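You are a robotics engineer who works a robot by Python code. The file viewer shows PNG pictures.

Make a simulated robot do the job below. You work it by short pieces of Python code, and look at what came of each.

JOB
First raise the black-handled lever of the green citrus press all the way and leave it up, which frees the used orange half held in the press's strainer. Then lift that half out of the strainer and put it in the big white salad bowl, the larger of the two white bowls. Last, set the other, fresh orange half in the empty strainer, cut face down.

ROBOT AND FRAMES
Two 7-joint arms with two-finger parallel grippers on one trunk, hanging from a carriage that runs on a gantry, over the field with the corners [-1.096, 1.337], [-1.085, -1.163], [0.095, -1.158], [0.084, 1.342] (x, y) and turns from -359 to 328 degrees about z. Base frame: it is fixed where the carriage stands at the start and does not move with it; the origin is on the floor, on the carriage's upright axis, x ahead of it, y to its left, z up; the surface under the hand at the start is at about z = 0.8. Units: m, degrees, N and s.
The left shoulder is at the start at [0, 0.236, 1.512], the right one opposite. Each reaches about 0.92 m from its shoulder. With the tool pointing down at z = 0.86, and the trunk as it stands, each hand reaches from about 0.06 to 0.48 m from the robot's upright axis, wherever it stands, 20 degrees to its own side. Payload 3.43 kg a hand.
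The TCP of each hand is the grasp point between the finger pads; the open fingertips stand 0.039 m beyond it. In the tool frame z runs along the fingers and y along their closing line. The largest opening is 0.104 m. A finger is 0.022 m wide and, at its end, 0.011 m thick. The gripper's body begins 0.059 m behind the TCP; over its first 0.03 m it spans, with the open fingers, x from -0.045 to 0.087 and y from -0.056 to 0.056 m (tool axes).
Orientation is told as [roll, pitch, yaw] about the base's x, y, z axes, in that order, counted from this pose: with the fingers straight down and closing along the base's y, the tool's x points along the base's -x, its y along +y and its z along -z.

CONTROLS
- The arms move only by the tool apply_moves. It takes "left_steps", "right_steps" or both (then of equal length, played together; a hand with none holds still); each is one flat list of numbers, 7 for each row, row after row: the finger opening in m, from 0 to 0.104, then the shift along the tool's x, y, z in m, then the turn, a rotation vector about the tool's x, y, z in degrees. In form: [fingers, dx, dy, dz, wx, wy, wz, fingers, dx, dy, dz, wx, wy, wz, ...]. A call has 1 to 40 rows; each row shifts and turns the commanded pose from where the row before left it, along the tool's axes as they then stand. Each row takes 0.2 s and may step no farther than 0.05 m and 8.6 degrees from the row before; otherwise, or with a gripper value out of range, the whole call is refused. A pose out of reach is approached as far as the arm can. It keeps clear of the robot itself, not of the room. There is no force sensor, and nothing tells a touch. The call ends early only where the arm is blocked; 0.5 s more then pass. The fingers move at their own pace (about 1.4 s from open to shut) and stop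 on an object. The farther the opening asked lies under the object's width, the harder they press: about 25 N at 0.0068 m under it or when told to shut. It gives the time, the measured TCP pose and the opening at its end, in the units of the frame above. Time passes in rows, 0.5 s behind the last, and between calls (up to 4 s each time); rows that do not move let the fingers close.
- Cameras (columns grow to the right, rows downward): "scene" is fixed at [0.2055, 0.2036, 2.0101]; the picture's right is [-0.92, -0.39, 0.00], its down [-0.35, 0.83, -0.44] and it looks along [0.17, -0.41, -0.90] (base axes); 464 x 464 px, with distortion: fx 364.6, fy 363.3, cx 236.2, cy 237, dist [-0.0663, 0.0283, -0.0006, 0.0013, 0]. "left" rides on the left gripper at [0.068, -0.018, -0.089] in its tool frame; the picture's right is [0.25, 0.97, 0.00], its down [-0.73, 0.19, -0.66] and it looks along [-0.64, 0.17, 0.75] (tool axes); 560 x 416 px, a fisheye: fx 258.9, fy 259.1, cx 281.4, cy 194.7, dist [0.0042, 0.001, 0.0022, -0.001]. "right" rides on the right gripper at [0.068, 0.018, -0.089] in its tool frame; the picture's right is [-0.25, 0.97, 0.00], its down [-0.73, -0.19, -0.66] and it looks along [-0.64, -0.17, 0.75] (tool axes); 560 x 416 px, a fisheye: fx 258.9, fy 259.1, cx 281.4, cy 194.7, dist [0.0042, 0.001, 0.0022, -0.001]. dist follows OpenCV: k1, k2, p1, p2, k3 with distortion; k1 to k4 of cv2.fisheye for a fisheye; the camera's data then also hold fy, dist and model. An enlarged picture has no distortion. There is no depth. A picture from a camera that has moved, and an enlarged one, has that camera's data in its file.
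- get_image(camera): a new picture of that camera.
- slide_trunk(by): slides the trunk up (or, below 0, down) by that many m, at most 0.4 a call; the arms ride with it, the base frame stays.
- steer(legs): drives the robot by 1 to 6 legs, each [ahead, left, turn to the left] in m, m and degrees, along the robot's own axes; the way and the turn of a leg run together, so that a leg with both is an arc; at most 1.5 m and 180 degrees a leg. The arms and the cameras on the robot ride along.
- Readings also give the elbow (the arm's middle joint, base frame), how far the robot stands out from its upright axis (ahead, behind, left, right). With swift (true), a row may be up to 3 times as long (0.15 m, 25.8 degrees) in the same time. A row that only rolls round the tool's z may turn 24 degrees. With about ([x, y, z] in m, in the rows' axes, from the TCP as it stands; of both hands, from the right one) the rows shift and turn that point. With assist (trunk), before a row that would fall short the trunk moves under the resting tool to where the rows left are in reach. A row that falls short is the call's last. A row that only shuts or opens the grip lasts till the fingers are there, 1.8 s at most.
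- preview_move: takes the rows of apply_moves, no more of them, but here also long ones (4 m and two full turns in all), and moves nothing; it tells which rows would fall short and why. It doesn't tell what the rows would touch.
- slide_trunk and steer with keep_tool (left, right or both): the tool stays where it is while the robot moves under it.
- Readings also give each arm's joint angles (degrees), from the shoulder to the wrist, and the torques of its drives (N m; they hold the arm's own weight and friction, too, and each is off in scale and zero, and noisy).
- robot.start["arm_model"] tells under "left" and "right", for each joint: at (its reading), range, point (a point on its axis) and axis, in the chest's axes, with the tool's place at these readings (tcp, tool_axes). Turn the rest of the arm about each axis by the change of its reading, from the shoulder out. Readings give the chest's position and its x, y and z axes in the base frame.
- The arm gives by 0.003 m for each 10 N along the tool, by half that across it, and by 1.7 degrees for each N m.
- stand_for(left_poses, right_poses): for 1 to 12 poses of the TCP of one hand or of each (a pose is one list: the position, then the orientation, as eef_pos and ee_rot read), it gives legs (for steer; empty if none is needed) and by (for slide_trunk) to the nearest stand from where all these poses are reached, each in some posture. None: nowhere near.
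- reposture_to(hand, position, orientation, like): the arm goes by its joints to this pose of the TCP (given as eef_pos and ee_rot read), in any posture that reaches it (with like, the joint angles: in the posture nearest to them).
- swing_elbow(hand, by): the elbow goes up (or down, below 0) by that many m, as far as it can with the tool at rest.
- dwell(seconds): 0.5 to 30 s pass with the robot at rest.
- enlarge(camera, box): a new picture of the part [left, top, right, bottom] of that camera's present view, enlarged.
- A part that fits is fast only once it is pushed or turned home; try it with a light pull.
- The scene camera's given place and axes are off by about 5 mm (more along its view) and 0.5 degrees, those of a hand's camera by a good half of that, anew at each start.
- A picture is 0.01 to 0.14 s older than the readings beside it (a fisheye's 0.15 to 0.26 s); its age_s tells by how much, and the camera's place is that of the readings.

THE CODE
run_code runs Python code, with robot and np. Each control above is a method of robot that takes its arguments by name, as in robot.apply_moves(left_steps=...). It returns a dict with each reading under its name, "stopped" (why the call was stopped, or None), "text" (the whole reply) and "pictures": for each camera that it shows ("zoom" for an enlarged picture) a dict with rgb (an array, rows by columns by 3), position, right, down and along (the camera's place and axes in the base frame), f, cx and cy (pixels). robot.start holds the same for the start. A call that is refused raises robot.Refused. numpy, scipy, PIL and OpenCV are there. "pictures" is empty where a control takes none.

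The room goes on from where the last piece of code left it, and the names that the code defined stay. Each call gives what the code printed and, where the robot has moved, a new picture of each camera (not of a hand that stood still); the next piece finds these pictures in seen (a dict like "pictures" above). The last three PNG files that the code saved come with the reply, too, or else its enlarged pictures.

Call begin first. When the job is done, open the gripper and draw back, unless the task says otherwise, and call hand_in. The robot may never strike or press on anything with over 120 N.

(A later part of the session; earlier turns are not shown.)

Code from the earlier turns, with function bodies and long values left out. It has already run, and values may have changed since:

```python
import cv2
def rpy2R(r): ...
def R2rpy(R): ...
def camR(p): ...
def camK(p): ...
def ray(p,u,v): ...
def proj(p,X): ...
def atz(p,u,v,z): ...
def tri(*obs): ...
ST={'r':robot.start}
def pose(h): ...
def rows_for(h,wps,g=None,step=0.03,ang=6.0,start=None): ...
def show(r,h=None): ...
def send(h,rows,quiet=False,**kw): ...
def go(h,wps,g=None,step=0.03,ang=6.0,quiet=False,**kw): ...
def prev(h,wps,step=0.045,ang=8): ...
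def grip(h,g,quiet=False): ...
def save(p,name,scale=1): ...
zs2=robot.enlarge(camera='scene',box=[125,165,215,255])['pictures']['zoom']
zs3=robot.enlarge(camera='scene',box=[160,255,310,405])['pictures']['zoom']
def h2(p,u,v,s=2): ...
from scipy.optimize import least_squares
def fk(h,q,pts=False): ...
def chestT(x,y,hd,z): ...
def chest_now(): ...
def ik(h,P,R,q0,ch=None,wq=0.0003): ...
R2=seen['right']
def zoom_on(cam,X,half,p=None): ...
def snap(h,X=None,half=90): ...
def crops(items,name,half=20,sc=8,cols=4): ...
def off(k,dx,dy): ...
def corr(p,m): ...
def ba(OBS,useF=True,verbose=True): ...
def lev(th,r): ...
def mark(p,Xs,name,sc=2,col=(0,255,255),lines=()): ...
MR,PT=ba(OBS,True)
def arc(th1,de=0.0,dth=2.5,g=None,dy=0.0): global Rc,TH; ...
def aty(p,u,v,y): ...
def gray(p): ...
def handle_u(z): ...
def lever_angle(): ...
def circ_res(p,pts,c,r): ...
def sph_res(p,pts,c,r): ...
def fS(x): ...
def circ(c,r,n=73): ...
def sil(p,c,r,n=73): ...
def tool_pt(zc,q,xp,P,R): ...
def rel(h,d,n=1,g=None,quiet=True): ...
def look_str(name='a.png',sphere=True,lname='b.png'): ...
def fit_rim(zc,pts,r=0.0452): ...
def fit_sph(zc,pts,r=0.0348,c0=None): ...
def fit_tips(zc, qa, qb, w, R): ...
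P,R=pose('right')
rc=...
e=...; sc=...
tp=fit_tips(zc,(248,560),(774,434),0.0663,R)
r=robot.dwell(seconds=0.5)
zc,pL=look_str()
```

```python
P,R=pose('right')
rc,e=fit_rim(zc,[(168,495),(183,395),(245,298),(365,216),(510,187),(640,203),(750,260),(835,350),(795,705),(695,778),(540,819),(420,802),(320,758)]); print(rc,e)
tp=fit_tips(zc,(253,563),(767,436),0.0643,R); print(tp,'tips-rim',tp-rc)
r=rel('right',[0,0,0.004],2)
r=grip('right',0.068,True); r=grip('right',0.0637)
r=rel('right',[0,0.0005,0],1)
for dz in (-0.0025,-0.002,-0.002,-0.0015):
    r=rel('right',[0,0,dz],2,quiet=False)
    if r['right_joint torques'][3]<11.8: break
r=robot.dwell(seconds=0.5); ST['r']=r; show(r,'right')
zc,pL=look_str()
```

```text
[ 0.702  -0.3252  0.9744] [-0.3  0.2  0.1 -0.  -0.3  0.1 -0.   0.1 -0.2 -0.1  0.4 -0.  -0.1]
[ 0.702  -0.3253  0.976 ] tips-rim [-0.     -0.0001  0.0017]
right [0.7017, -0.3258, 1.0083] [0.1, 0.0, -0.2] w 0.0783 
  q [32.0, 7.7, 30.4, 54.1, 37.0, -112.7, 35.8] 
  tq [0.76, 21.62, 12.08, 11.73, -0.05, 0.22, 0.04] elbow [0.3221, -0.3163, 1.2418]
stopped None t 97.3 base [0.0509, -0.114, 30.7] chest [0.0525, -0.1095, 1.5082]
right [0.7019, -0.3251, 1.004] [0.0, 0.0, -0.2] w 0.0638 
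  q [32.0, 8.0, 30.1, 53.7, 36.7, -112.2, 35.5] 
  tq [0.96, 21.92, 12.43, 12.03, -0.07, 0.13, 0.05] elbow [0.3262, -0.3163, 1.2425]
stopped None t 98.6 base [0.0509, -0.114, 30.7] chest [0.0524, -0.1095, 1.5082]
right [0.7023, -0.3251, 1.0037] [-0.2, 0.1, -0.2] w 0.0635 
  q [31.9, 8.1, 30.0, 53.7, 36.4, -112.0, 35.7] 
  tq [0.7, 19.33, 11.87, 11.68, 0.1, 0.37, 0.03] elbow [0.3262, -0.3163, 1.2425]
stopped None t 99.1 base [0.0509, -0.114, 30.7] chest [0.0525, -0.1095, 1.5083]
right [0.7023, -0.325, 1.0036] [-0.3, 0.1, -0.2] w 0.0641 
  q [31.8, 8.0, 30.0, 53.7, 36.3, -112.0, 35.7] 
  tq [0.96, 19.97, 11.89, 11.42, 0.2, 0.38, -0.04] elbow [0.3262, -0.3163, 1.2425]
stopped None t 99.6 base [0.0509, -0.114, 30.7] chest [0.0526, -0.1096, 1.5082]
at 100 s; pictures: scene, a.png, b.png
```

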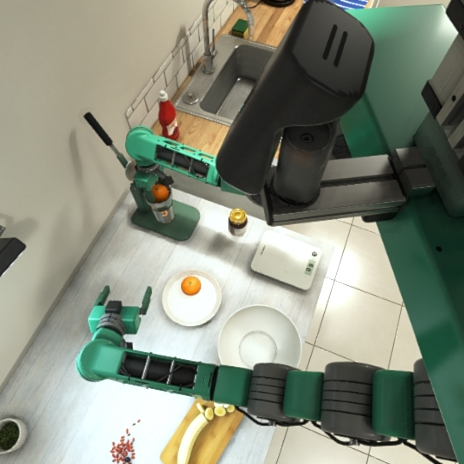

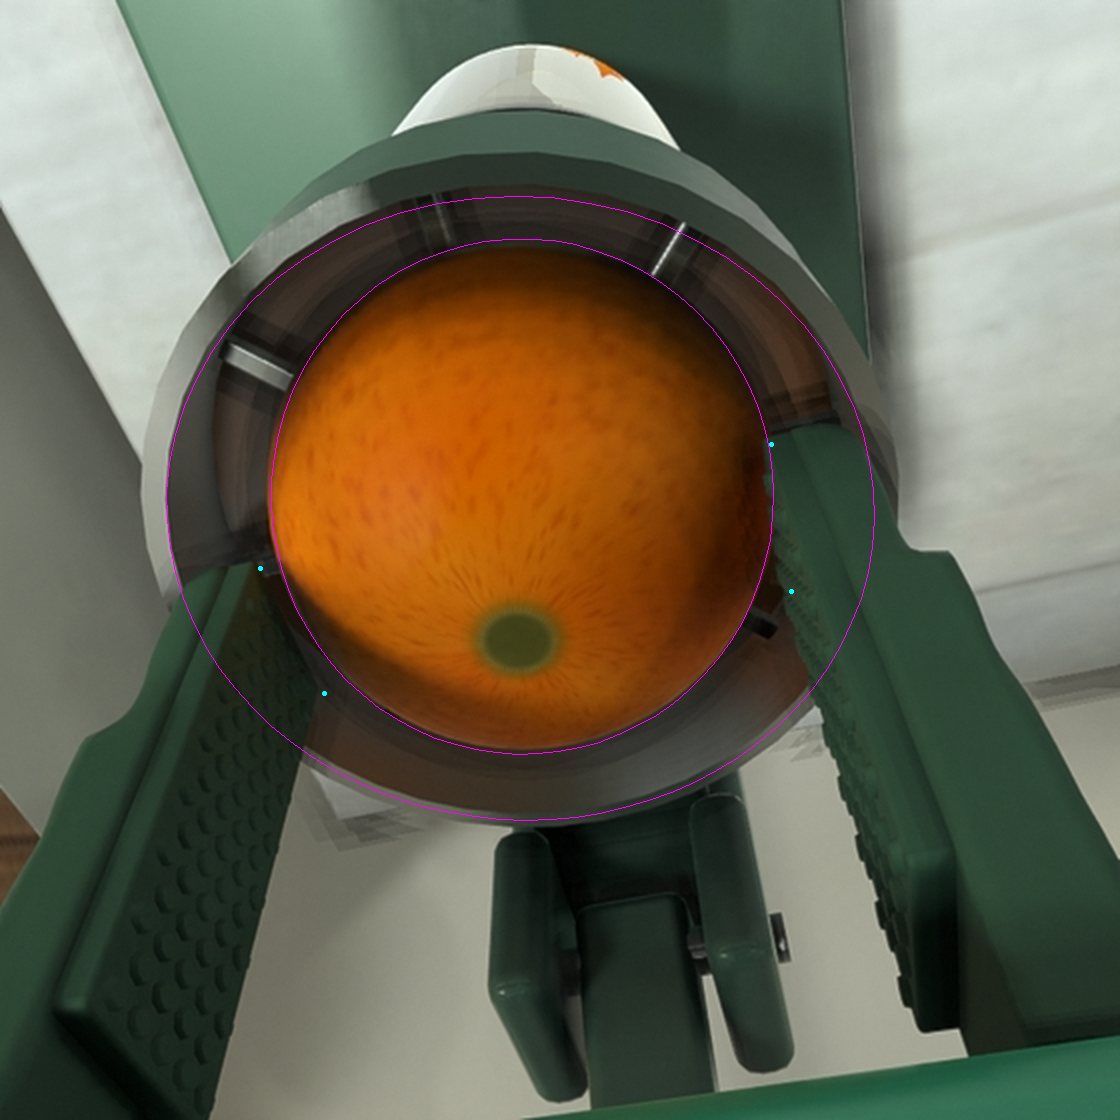

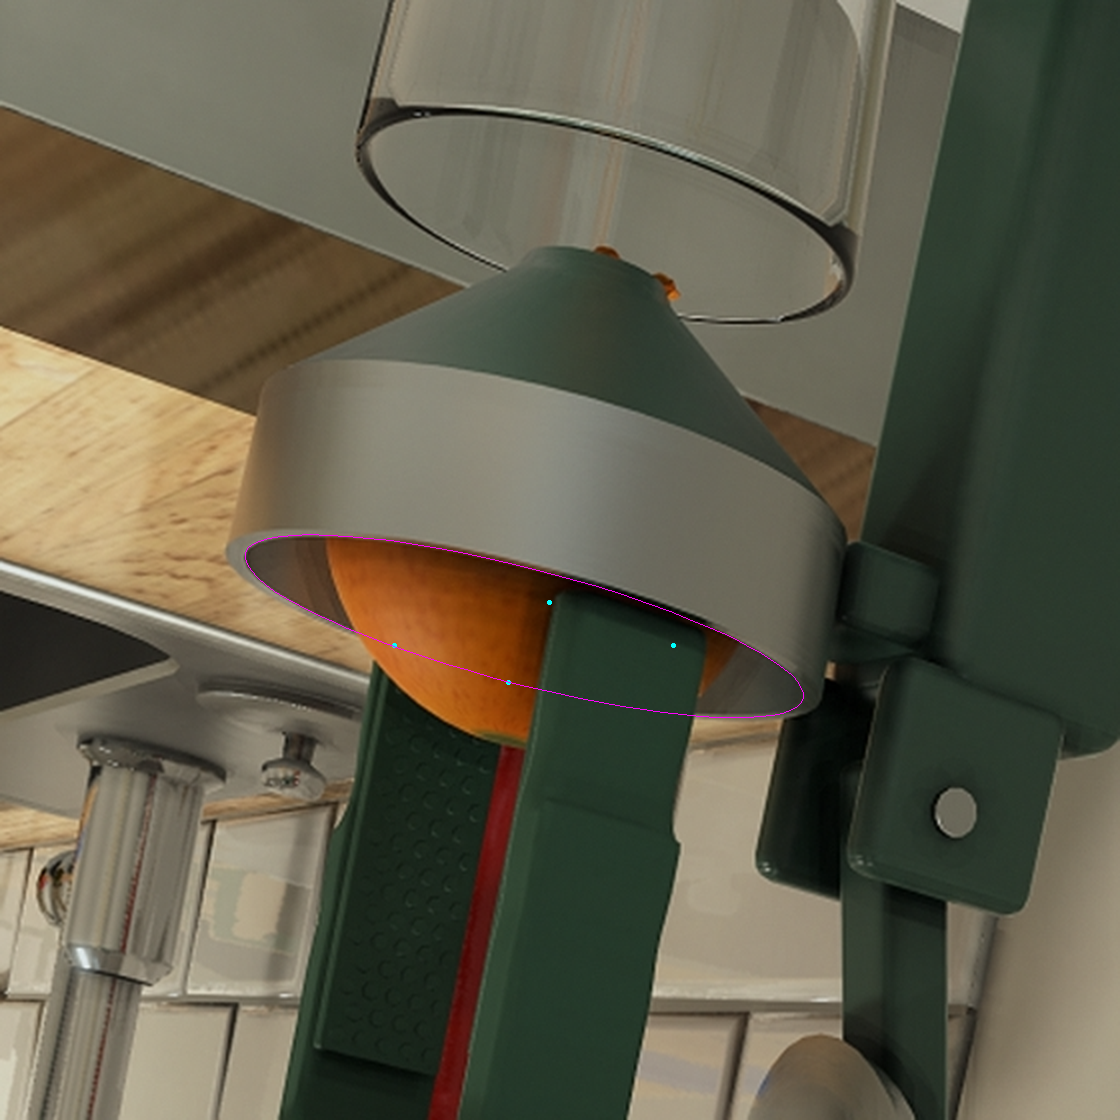

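```python
r=rel('right',[0,0,0.004],2,quiet=False)
r=rel('right',[0,0.001,0],1,quiet=False)
for dz in (-0.002,-0.002,-0.002,-0.0015):
    r=rel('right',[0,0,dz],2,quiet=False)
    if r['right_joint torques'][1]<19.9: break
r=robot.dwell(seconds=0.5); ST['r']=r; show(r,'right')
zc,pL=look_str()
```

```text
right [0.7022, -0.3255, 1.0066] [0.1, 0.0, -0.2] w 0.0641 
  q [32.0, 7.9, 30.4, 53.9, 36.9, -112.5, 35.8] 
  tq [1.79, 21.53, 13.05, 12.49, 0.07, -0.17, -0.04] elbow [0.3262, -0.3163, 1.2425]
stopped None t 100.5 base [0.0509, -0.114, 30.7] chest [0.0526, -0.1095, 1.5082]
right [0.702, -0.3236, 1.0058] [0.1, 0.0, -0.2] w 0.0641 
  q [31.8, 8.0, 30.3, 53.7, 36.9, -112.5, 35.9] 
  tq [0.69, 22.19, 12.55, 12.5, -0.08, 0.01, 0.1] elbow [0.325, -0.3166, 1.245]
stopped None t 100.9 base [0.0509, -0.114, 30.7] chest [0.0526, -0.1095, 1.5082]
right [0.7026, -0.3249, 1.0037] [0.1, 0.1, -0.2] w 0.0641 
  q [31.9, 8.0, 30.1, 53.7, 36.8, -112.1, 35.6] 
  tq [1.8, 22.22, 12.51, 12.29, -0.06, 0.06, -0.01] elbow [0.3235, -0.3159, 1.2454]
stopped None t 101.6 base [0.0509, -0.114, 30.7] chest [0.0525, -0.1095, 1.5082]
right [0.7027, -0.3247, 1.0035] [0.1, 0.0, -0.2] w 0.0637 
  q [31.9, 8.0, 30.1, 53.7, 36.7, -112.0, 35.6] 
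  tq [0.47, 20.54, 11.58, 10.93, 0.15, 0.51, 0.04] elbow [0.3235, -0.3159, 1.2454]
stopped None t 102.0 base [0.0509, -0.114, 30.7] chest [0.0526, -0.1097, 1.5083]
right [0.7028, -0.3247, 1.0032] [0.5, 0.0, -0.1] w 0.0634 
  q [32.0, 7.9, 30.1, 53.7, 37.0, -111.9, 35.3] 
  tq [-0.84, 17.19, 10.71, 10.19, 0.15, 0.49, 0.17] elbow [0.323, -0.3193, 1.2395]
stopped None t 102.7 base [0.0509, -0.114, 30.7] chest [0.0527, -0.1098, 1.5083]
right [0.7027, -0.3246, 1.0032] [0.4, -0.1, -0.1] w 0.0626 
  q [31.9, 7.8, 30.1, 53.7, 36.9, -111.9, 35.4] 
  tq [-0.52, 17.74, 10.4, 10.0, 0.31, 0.5, 0.1] elbow [0.323, -0.3193, 1.2395]
stopped None t 103.2 base [0.0509, -0.114, 30.7] chest [0.0528, -0.1099, 1.5082]
at 103 s; pictures: scene, a.png, b.png
```

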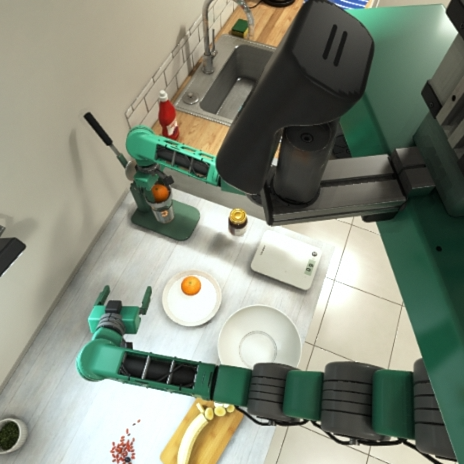

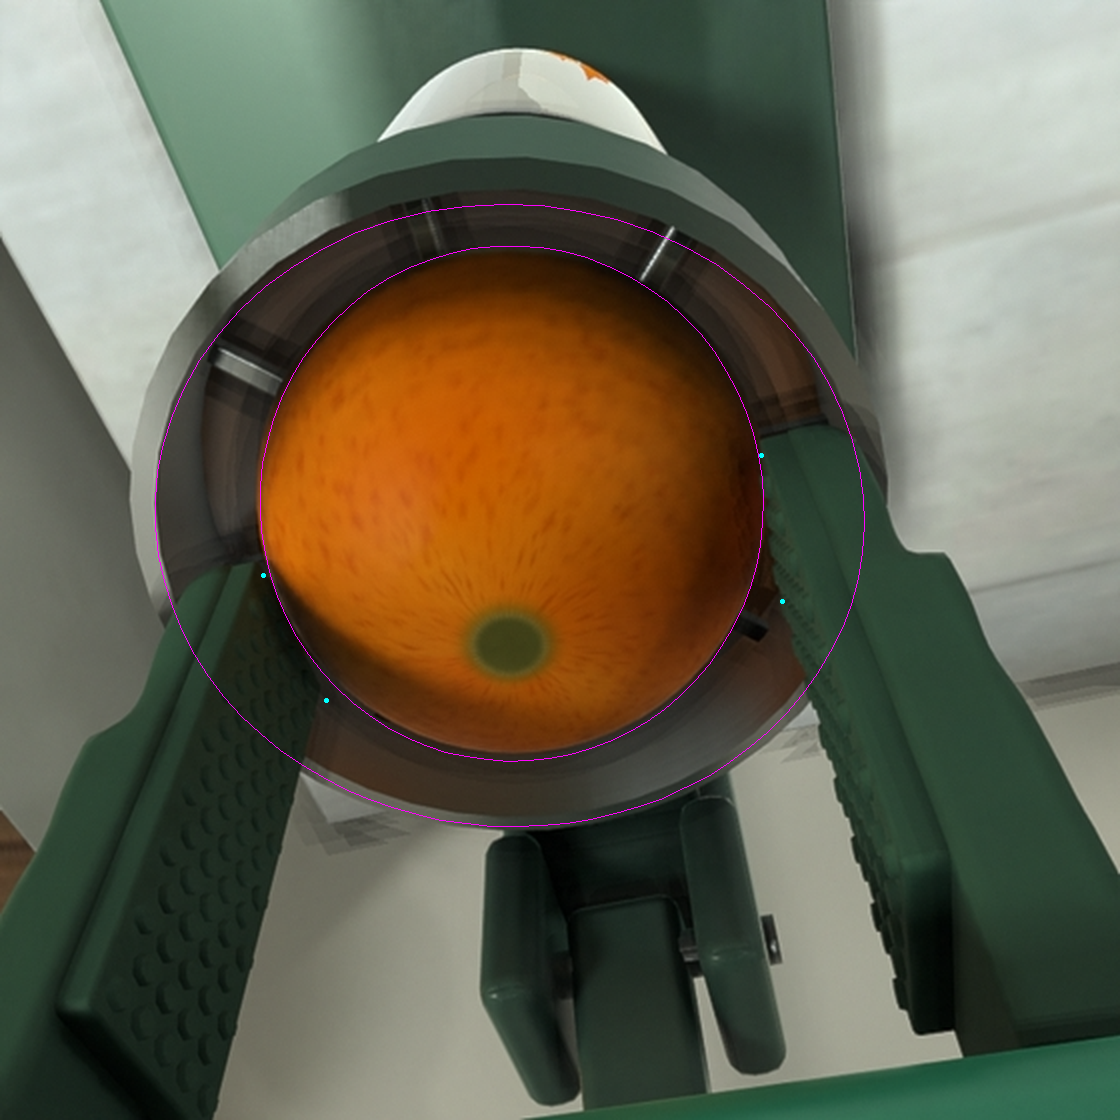

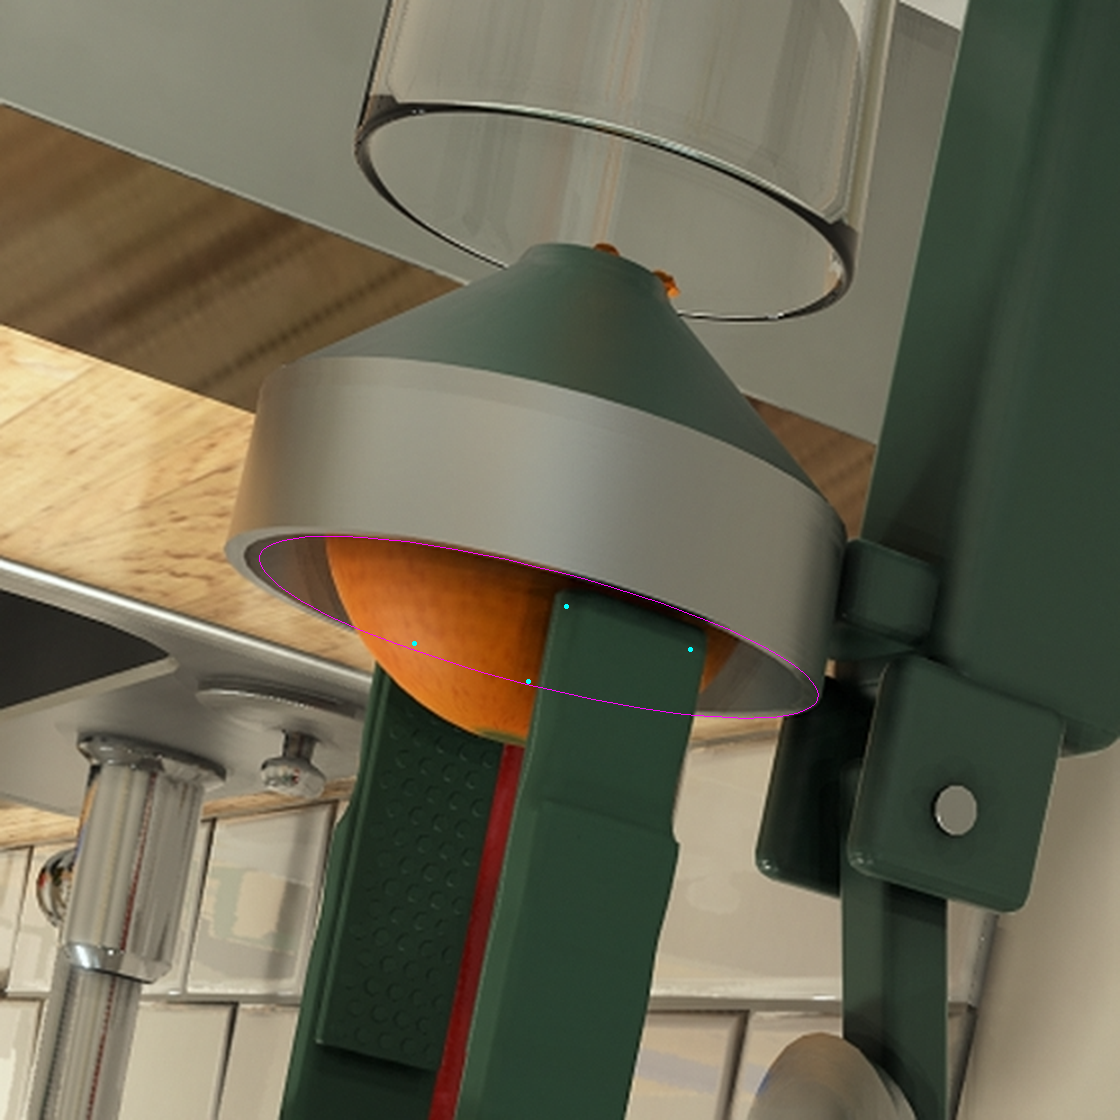

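```python
r=rel('right',[0,0,0.011],3)
r=rel('right',[0,-0.0010,0],1)
r=grip('right',0.070,True); r=robot.dwell(seconds=0.5); r=grip('right',0.0615); r=robot.dwell(seconds=1.0); ST['r']=r; show(r,'right')
r=rel('right',[0,0,-0.006],2,quiet=False)
for dz in (-0.002,-0.0015,-0.0015,-0.001):
    r=rel('right',[0,0,dz],2,quiet=False)
    if r['right_joint torques'][1]<20.3: break
r=robot.dwell(seconds=0.5); ST['r']=r; show(r,'right')
zc,pL=look_str()
```

```text
right [0.7013, -0.3254, 1.0121] [0.1, 0.1, -0.1] w 0.0606 
  q [32.0, 7.3, 31.2, 54.2, 37.5, -113.5, 36.2] 
  tq [1.23, 21.51, 12.83, 12.67, 0.01, -0.07, 0.02] elbow [0.3268, -0.3171, 1.244]
stopped None t 106.7 base [0.0509, -0.114, 30.7] chest [0.0525, -0.1095, 1.5082]
right [0.7013, -0.3254, 1.012] [0.1, 0.1, -0.1] w 0.0606 
  q [32.0, 7.3, 31.2, 54.2, 37.5, -113.5, 36.2] 
  tq [1.35, 21.61, 12.87, 12.71, 0.0, -0.08, 0.05] elbow [0.3268, -0.3171, 1.244]
stopped None t 107.7 base [0.0509, -0.114, 30.7] chest [0.0525, -0.1095, 1.5082]
right [0.7026, -0.3235, 1.0067] [0.1, 0.1, -0.1] w 0.0606 
  q [32.0, 7.9, 30.5, 53.6, 36.9, -112.4, 35.6] 
  tq [1.01, 21.74, 12.69, 12.66, -0.05, -0.04, 0.06] elbow [0.324, -0.3182, 1.2455]
stopped None t 108.5 base [0.0509, -0.114, 30.7] chest [0.0526, -0.1095, 1.5082]
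right [0.7025, -0.3249, 1.003] [0.1, 0.0, -0.1] w 0.0606 
  q [31.9, 8.0, 30.1, 53.4, 36.5, -111.8, 35.4] 
  tq [1.09, 20.76, 12.56, 12.3, 0.05, -0.06, 0.05] elbow [0.3272, -0.3156, 1.2455]
stopped None t 109.7 base [0.0509, -0.114, 30.7] chest [0.0526, -0.1095, 1.5082]
right [0.7023, -0.3246, 1.0026] [0.0, 0.0, -0.1] w 0.0606 
  q [31.8, 7.9, 30.1, 53.5, 36.3, -111.6, 35.4] 
  tq [0.29, 20.26, 11.66, 10.95, 0.22, 0.23, 0.08] elbow [0.3272, -0.3156, 1.2455]
stopped None t 110.3 base [0.0509, -0.114, 30.7] chest [0.0526, -0.1097, 1.5083]
right [0.7023, -0.3245, 1.0026] [-0.1, 0.0, -0.1] w 0.0606 
  q [31.8, 8.0, 30.1, 53.4, 36.3, -111.7, 35.5] 
  tq [0.78, 20.15, 11.62, 11.24, 0.26, 0.27, 0.05] elbow [0.3272, -0.3156, 1.2455]
stopped None t 110.8 base [0.0509, -0.114, 30.7] chest [0.0526, -0.1097, 1.5082]
at 111 s; pictures: scene, a.png, b.png
```

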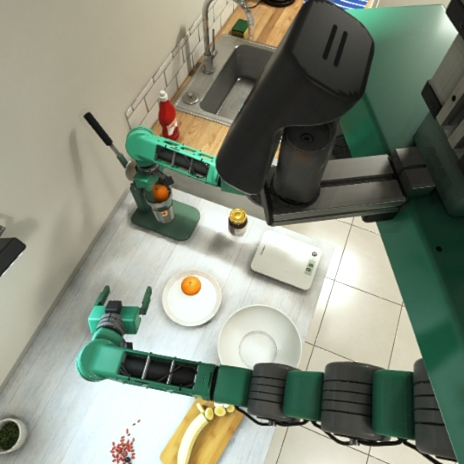

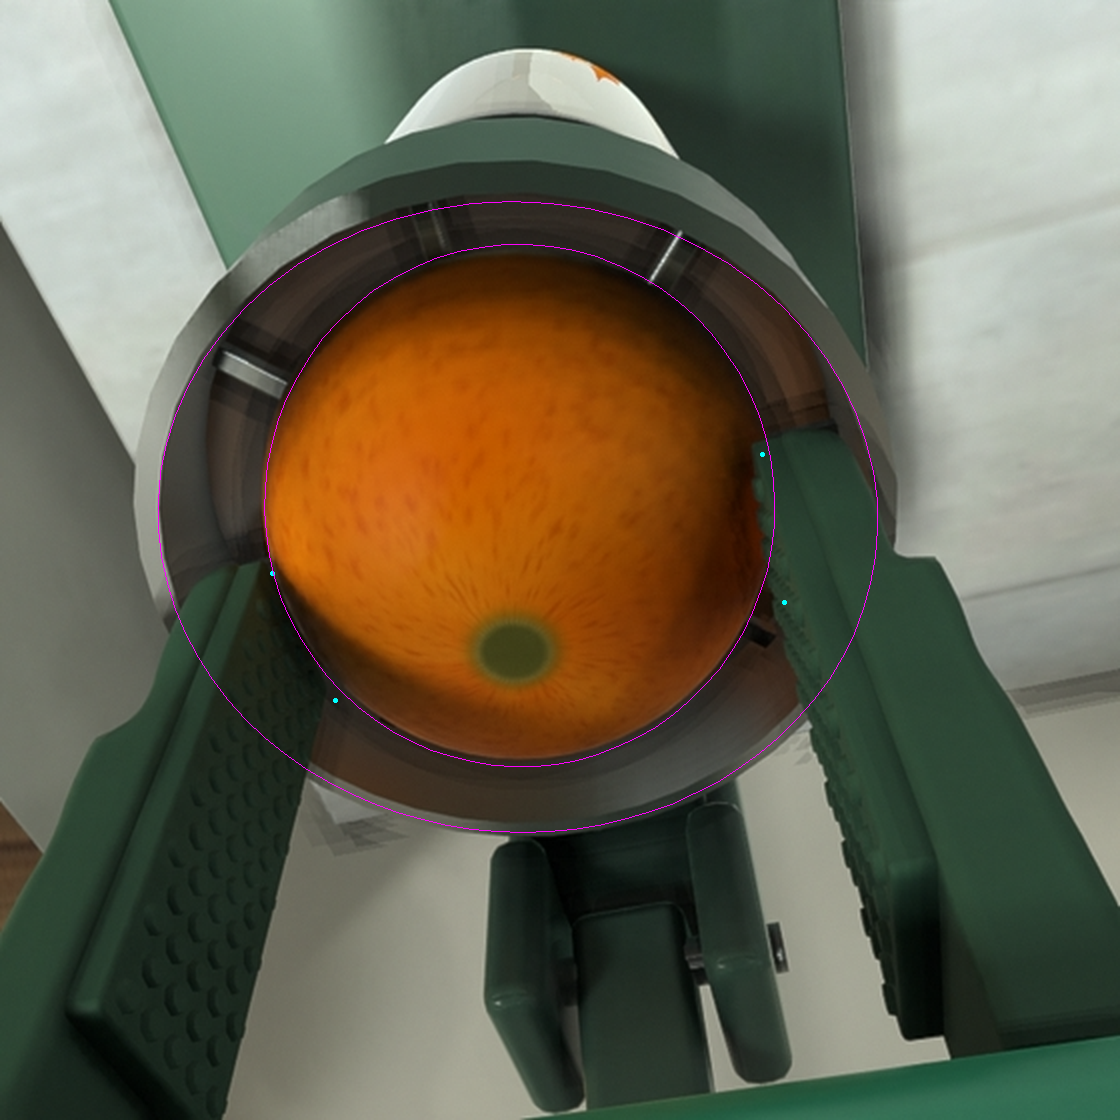

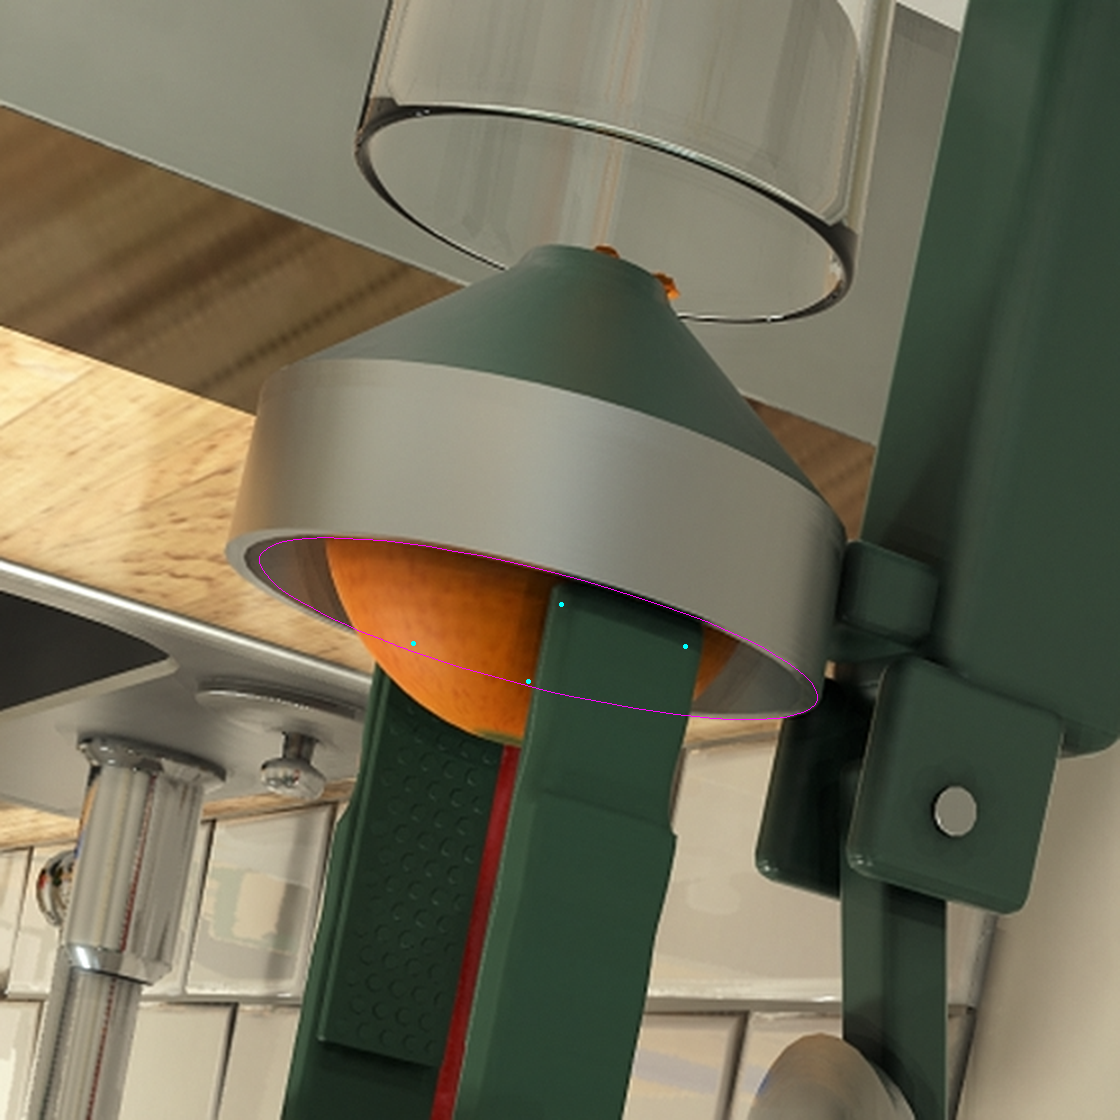

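```python
r=rel('right',[0,-0.0005,-0.001],1,quiet=False)
r=grip('right',0.0555); r=robot.dwell(seconds=0.8); ST['r']=r; show(r,'right')
r=rel('right',[0,0,0.010],5,quiet=False)
r=robot.dwell(seconds=1.0); ST['r']=r; show(r,'right')
zc,pL=look_str()
```

```text
right [0.7022, -0.3248, 1.0025] [0.0, 0.0, -0.1] w 0.0606 
  q [31.9, 7.9, 30.1, 53.5, 36.3, -111.7, 35.4] 
  tq [2.0, 18.95, 11.55, 11.29, 0.01, 0.12, 0.0] elbow [0.3272, -0.3156, 1.2455]
stopped None t 111.2 base [0.0509, -0.114, 30.7] chest [0.0527, -0.1095, 1.5082]
right [0.7023, -0.3256, 1.0017] [-0.2, -0.1, -0.1] w 0.0574 
  q [31.8, 7.8, 30.1, 53.6, 36.1, -111.4, 35.3] 
  tq [0.92, 18.92, 11.18, 10.64, 0.15, 0.05, 0.05] elbow [0.3222, -0.3144, 1.2454]
stopped None t 111.9 base [0.0509, -0.114, 30.7] chest [0.0527, -0.1096, 1.5082]
right [0.7023, -0.3257, 1.0018] [-0.3, -0.2, -0.1] w 0.0578 
  q [31.8, 7.7, 30.1, 53.7, 36.0, -111.4, 35.2] 
  tq [1.68, 19.28, 11.44, 10.98, -0.04, -0.01, 0.06] elbow [0.3222, -0.3144, 1.2454]
stopped None t 112.7 base [0.0509, -0.114, 30.7] chest [0.0527, -0.1095, 1.5082]
right [0.7019, -0.3246, 1.0112] [-0.3, -0.1, -0.1] w 0.0578 
  q [31.8, 7.2, 31.3, 54.2, 37.0, -113.1, 36.2] 
  tq [0.72, 21.54, 13.34, 13.48, 0.01, -0.11, 0.07] elbow [0.3232, -0.3173, 1.2465]
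stopped None t 114.2 base [0.0509, -0.114, 30.7] chest [0.0525, -0.1095, 1.5082]
right [0.7018, -0.3245, 1.0111] [-0.3, -0.1, -0.1] w 0.0578 
  q [31.8, 7.2, 31.3, 54.2, 37.0, -113.1, 36.2] 
  tq [1.37, 22.23, 13.05, 13.34, -0.01, -0.08, 0.05] elbow [0.3232, -0.3173, 1.2465]
stopped None t 115.2 base [0.0509, -0.114, 30.7] chest [0.0525, -0.1095, 1.5082]
at 115 s; pictures: scene, right, a.png, b.png
```

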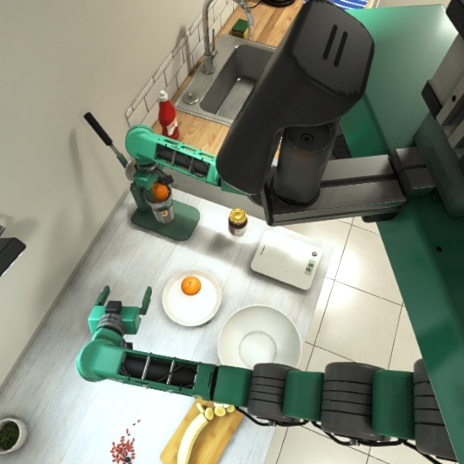

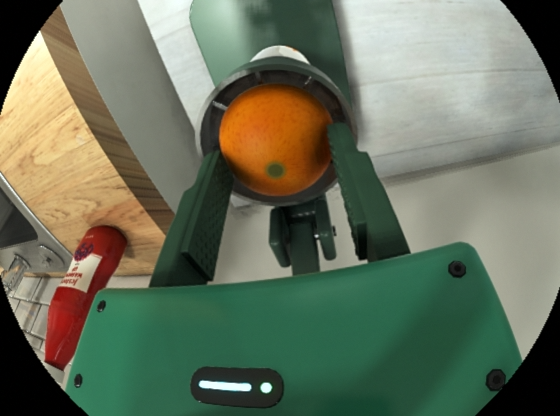

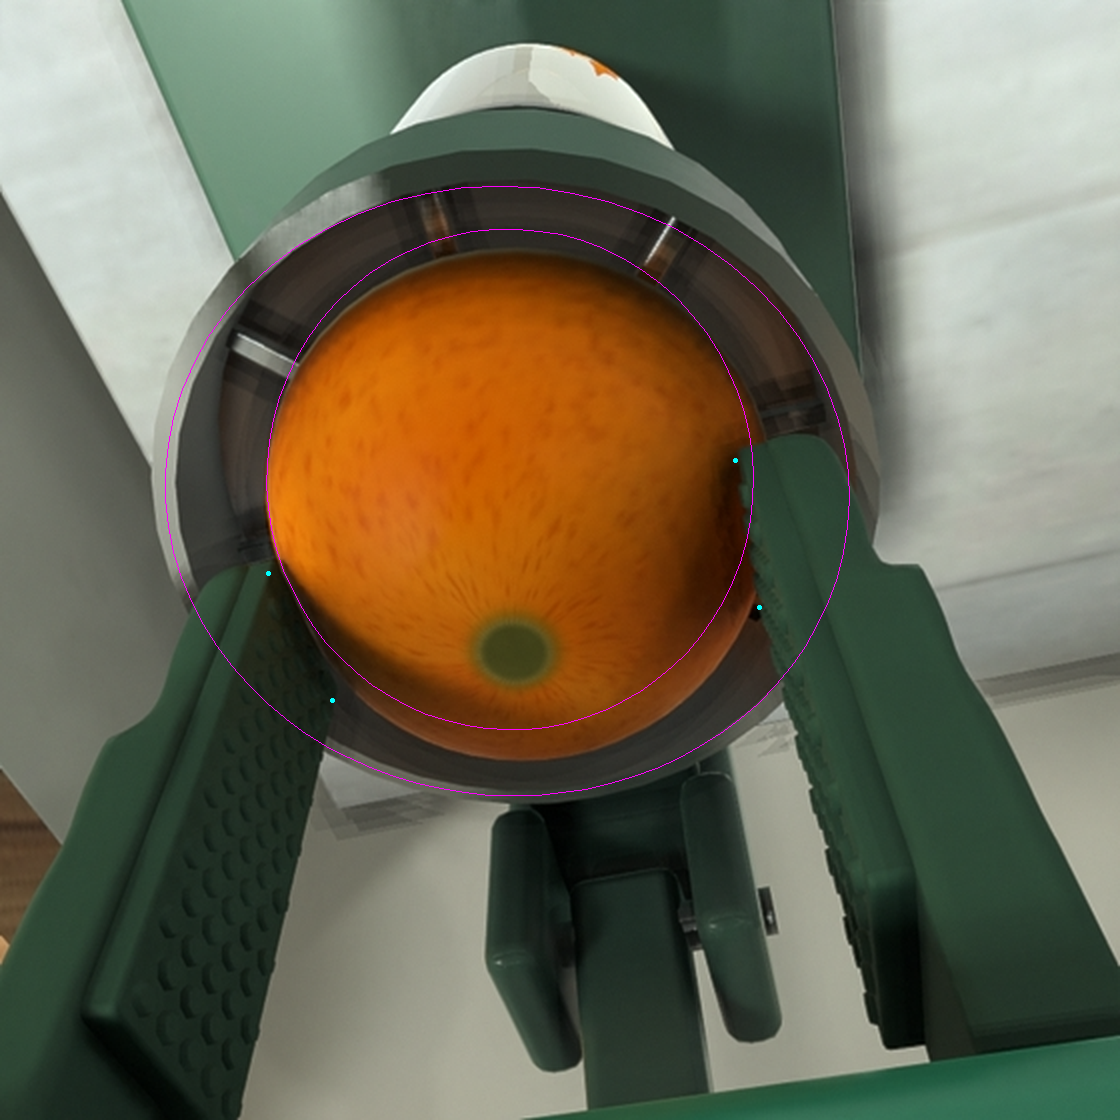

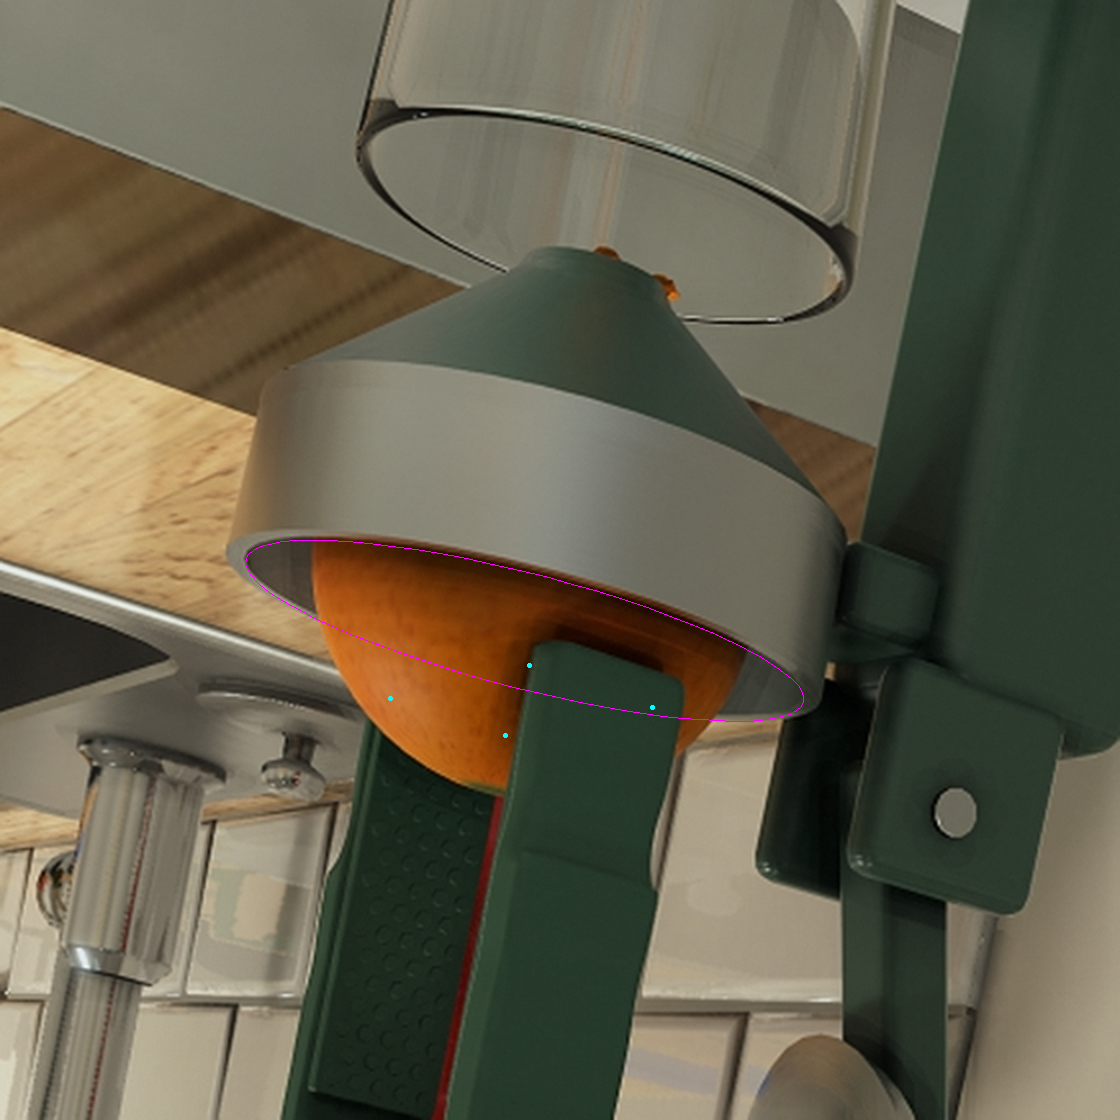

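```python
def stem_px(z):
    im=z['rgb'].astype(int); m=((im[...,1]>im[...,0]-6)&(im[...,1]>im[...,2]+22)&(im[...,0]>im[...,2]+15)).astype(np.uint8)
    n,lab,st,ce=cv2.connectedComponentsWithStats(m); k=1+np.argmax(st[1:,4]); return ce[k].round(2),st[k,4]
def stem_now(): return stem_px(robot.enlarge(camera='right',box=[240,130,310,200])['pictures']['zoom'])
print(stem_now())
r=robot.dwell(seconds=8); ST['r']=r; print(r['right_width'],stem_now())
save(R2,'a.png',2)
zb=robot.enlarge(camera='scene',box=[205,290,315,400])['pictures']['zoom']; save(zb,'b.png',2)
```

```text
(array([286.93, 331.24]), np.int32(9030))
0.0578 (array([287.06, 330.9 ]), np.int32(8865))
at 123 s; pictures: scene, a.png, b.png
```

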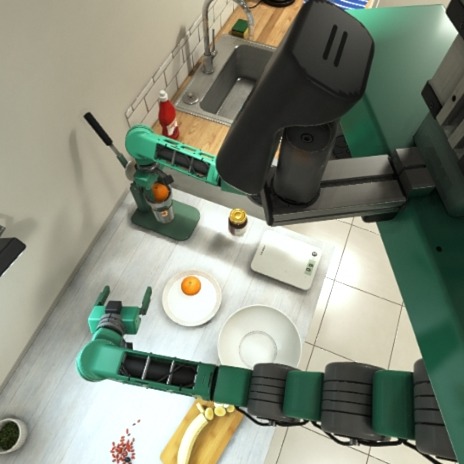

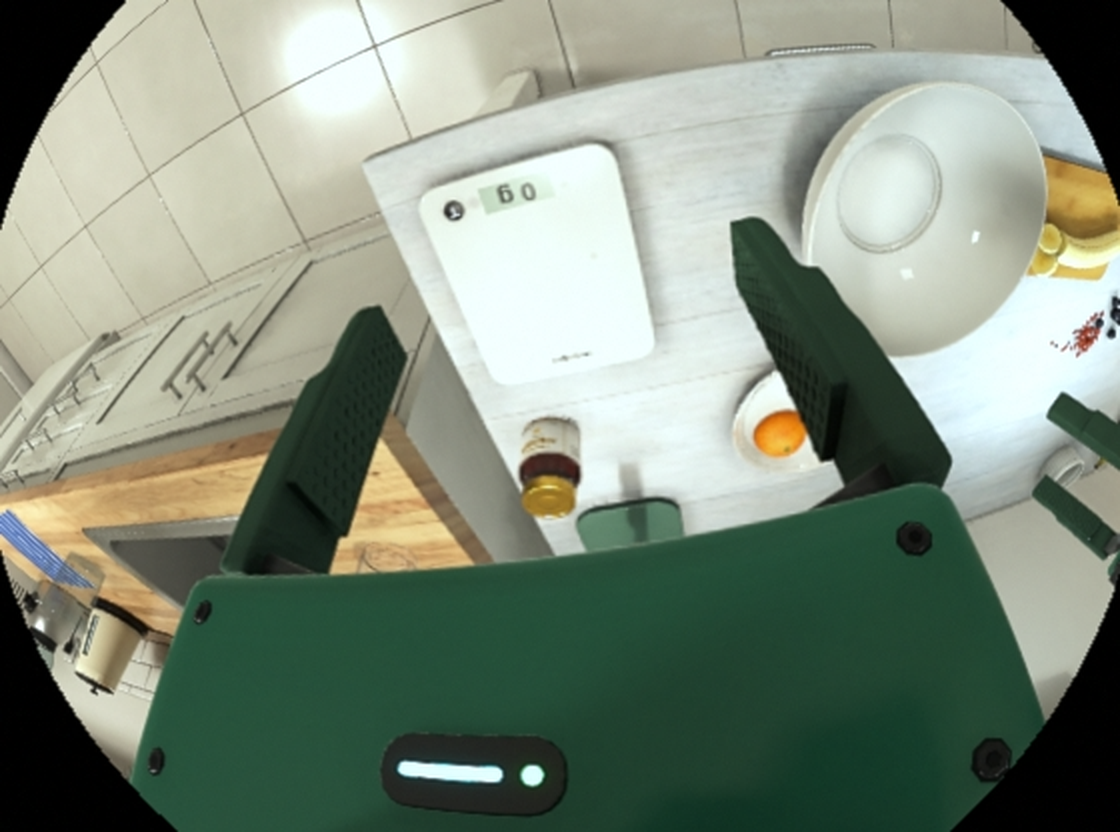

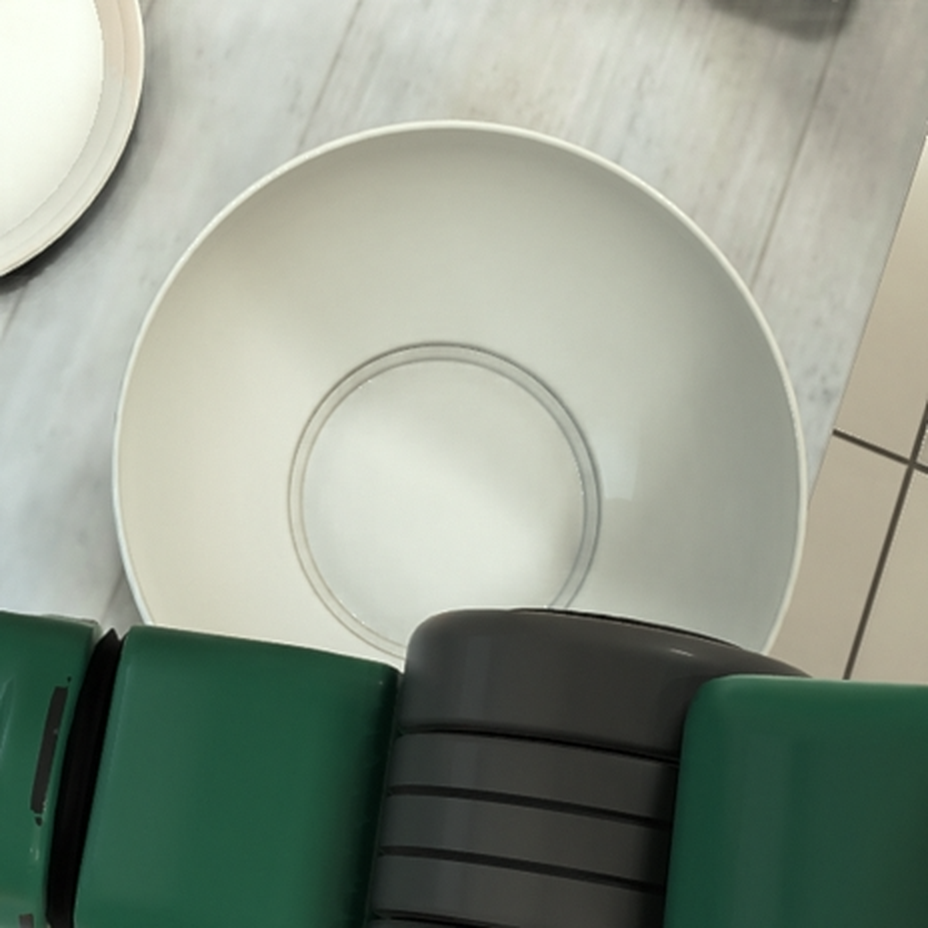

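```python
KP=[(h2(zs2,108,246),[0.7725,-0.3015,0.985]),(h2(zs2,878,263),[0.4987,-0.3255,1.0995]),(h2(zs3,193,169),[0.492,-0.115,0.838]),(h2(zs2,411,501),[0.704,-0.3255,0.8295])]
def fsc(m):
    out=[m[:3]/0.5,m[3:]/5]
    for (p,u,v),X in KP:
        o,d=ray(corr(p,m),u,v); out.append(np.cross(d,np.array(X)-o)/0.002)
    return np.concatenate(out)
s=least_squares(fsc,np.zeros(6)); MS=s.x; print(MS,s.fun[6:].round(1))
cb=corr(zb,MS); cR2=corr(R2,MR)
rimS=[(112,470),(135,345),(215,220),(330,143),(450,121),(580,148),(700,227),(780,350),(807,490),(785,620),(135,600)]
ringS=[(290,500),(330,390),(440,343),(555,395),(600,505),(575,595),(340,625)]
rimR=[(940,82),(1010,107),(1043,165),(1043,230),(1010,295),(960,340),(905,357),(810,240),(822,180),(870,112)]
ringR=[(900,135),(930,152),(942,190),(922,232),(880,252),(845,235),(837,200),(860,153)]
def fb(x):
    c=x[:3]/1000; c2=np.r_[x[:2],x[4]]/1000
    return np.r_[circ_res(cb,rimS,c,x[3]/1000),circ_res(cR2,rimR,c,x[3]/1000),circ_res(cb,ringS,c2,x[5]/1000),circ_res(cR2,ringR,c2,x[5]/1000)]
s=least_squares(fb,[215,-5,890,130,810,60],diff_step=1e-4); print(s.x,s.fun.round(1)); BW=s.x/1000
path=[([0.702,-0.325,1.05],[0,0,0]),([0.62,-0.30,1.05],[0,0,0]),([0.48,-0.14,1.01],[0,0,10]),([0.33,-0.06,1.0],[0,0,20]),([BW[0],BW[1],0.99],[0,0,30]),([BW[0],BW[1],0.86],[0,0,30])]
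q=ST['r']['right_joint angles']
for P_,o in path:
    res=ik('right',P_,o,q); q=res[0]; print(P_,o,*res)
prev('right',path);
```

```text
[ 0.116   0.4585 -0.1273  3.0084  1.9194  1.374 ] [ 0.2  0.1  0.1  0.8  0.4  0.  -0.5  0.5 -0.3 -0.4 -0.8  0.2]
[202.3353   0.5298 899.2867 125.0259 816.5699  59.5932] [-0.4 -0.7 -0.7  0.2  0.3  0.   0.6  0.2 -0.1  0.4 -0.3 -0.4 -1.9  0.2  2.   0.2  0.2 -0.7 -1.9  1.4  2.  -0.1  0.6 -0.1 -0.4  0.1  0.1  1.8 -0.3
 -0.8  0.7 -1.1 -0.6  1.5  0.2 -2. ]
[0.702, -0.325, 1.05] [0, 0, 0] [  32.    16.7   10.    74.8   45.  -126.9   43.7] 0.0 0.0 [ 0.326 -0.316  1.226]
[0.62, -0.3, 1.05] [0, 0, 0] [  29.1    1.8   10.    94.3   50.2 -134.7   51.7] 0.0 0.0 [ 0.248 -0.31   1.196]
[0.48, -0.14, 1.01] [0, 0, 10] [   1.4  -16.1   10.   107.3   44.7 -126.4   64. ] 0.0 0.0 [ 0.151 -0.324  1.188]
[0.33, -0.06, 1.0] [0, 0, 20] [ -27.4  -26.3   10.   114.5   41.9 -121.7   79.9] 0.0 0.0 [ 0.13  -0.381  1.197]
[np.float64(0.20233530869989605), np.float64(0.0005297624494106425), 0.99] [0, 0, 30] [ -53.9  -23.2   10.   110.5   41.  -120.3   95.7] 0.0 0.0 [ 0.167 -0.376  1.194]
[np.float64(0.20233530869989605), np.float64(0.0005297624494106425), 0.86] [0, 0, 30] [-53.9 -19.9  10.   87.8  27.8 -93.   82.4] 0.0 0.0 [ 0.168 -0.358  1.19 ]
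19 every row is in reach
at 123 s; pictures: scene
```

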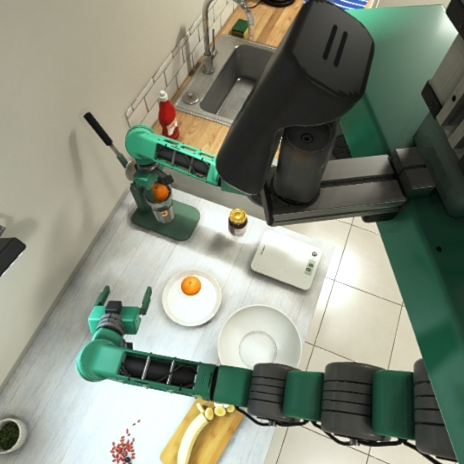

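```python
LW0=([0.57,0.06,1.08],[0,-55,-68])
LW1=([0.33,0.30,1.08],[0,-15,-100])
print(ik('left',*LW1,ST['r']['left_joint angles']))
pv=prev('left',[LW1])
if 'every row' in pv['text']:
    r=go('left',[LW1],step=0.02,ang=4)
print(stem_now(),ST['r']['right_width'])
```

```text
(array([   2. ,    9.1,   10. ,   88.7,   84.5, -161.7,  -55.7]), 0.0, 0.0, array([0.028, 0.155, 1.208]))
8 every row is in reach
left [0.3286, 0.3044, 1.0797] [0.1, -14.7, -100.3] w 0.1043 
  q [2.6, 8.9, 10.5, 88.3, 83.8, -161.3, -57.0] 
  tq [0.13, 15.05, 14.78, 9.65, 0.19, 0.01, 0.07] elbow [0.0277, 0.1567, 1.2106]
stopped None t 127.4 base [0.0509, -0.114, 30.7] chest [0.0525, -0.1096, 1.5082]
(array([282.99, 335.3 ]), np.int32(8805)) 0.0578
at 127 s; pictures: scene, left, 215_zoom.png
```

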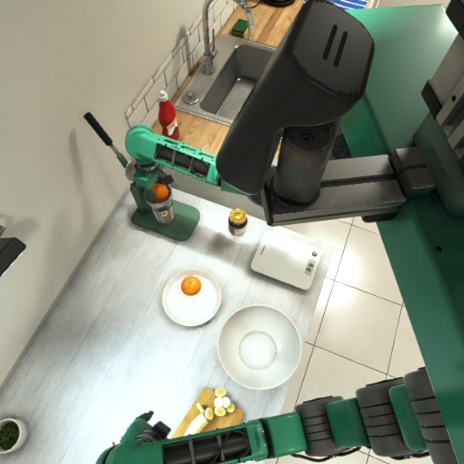

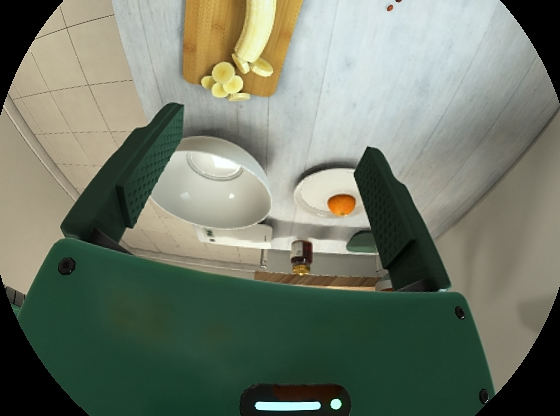

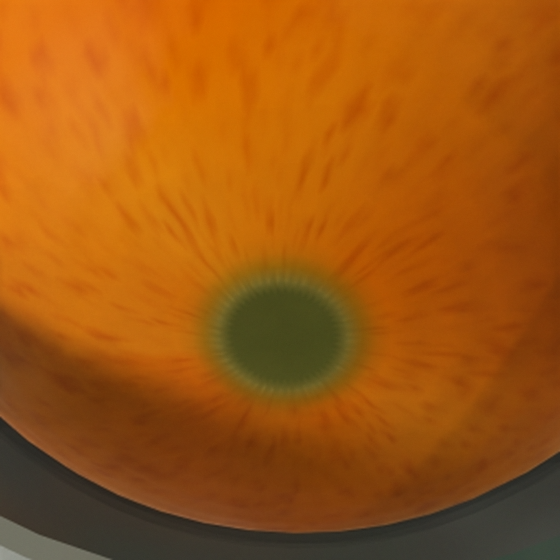

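```python
r=rel('right',[0,0,0.05],10,quiet=False); print(stem_now())
r=rel('right',[-0.05,0.0,0],7,quiet=False); print(stem_now())
zs=robot.enlarge(camera='scene',box=[125,160,205,240])['pictures']['zoom']; save(zs,'a.png',2)
```

```text
right [0.701, -0.3258, 1.0596] [-0.3, -0.2, -0.1] w 0.0578 
  q [31.9, 4.6, 37.6, 56.7, 42.1, -122.4, 41.2] 
  tq [1.02, 21.2, 13.51, 12.89, 0.07, -0.16, 0.08] elbow [0.322, -0.3192, 1.2544]
stopped None t 129.8 base [0.0509, -0.114, 30.7] chest [0.0525, -0.1095, 1.5082]
(array([283.13, 363.47]), np.int32(9247))
right [0.6509, -0.3244, 1.0608] [-0.2, 0.1, -0.1] w 0.0578 
  q [31.9, -7.8, 43.2, 65.9, 44.9, -126.8, 43.8] 
  tq [1.89, 18.62, 13.2, 13.53, -0.07, 0.02, 0.04] elbow [0.2752, -0.3182, 1.2357]
stopped None t 131.7 base [0.0509, -0.114, 30.7] chest [0.0524, -0.1094, 1.5082]
(array([283.02, 305.22]), np.int32(8851))
at 132 s; pictures: scene, right, a.png
```

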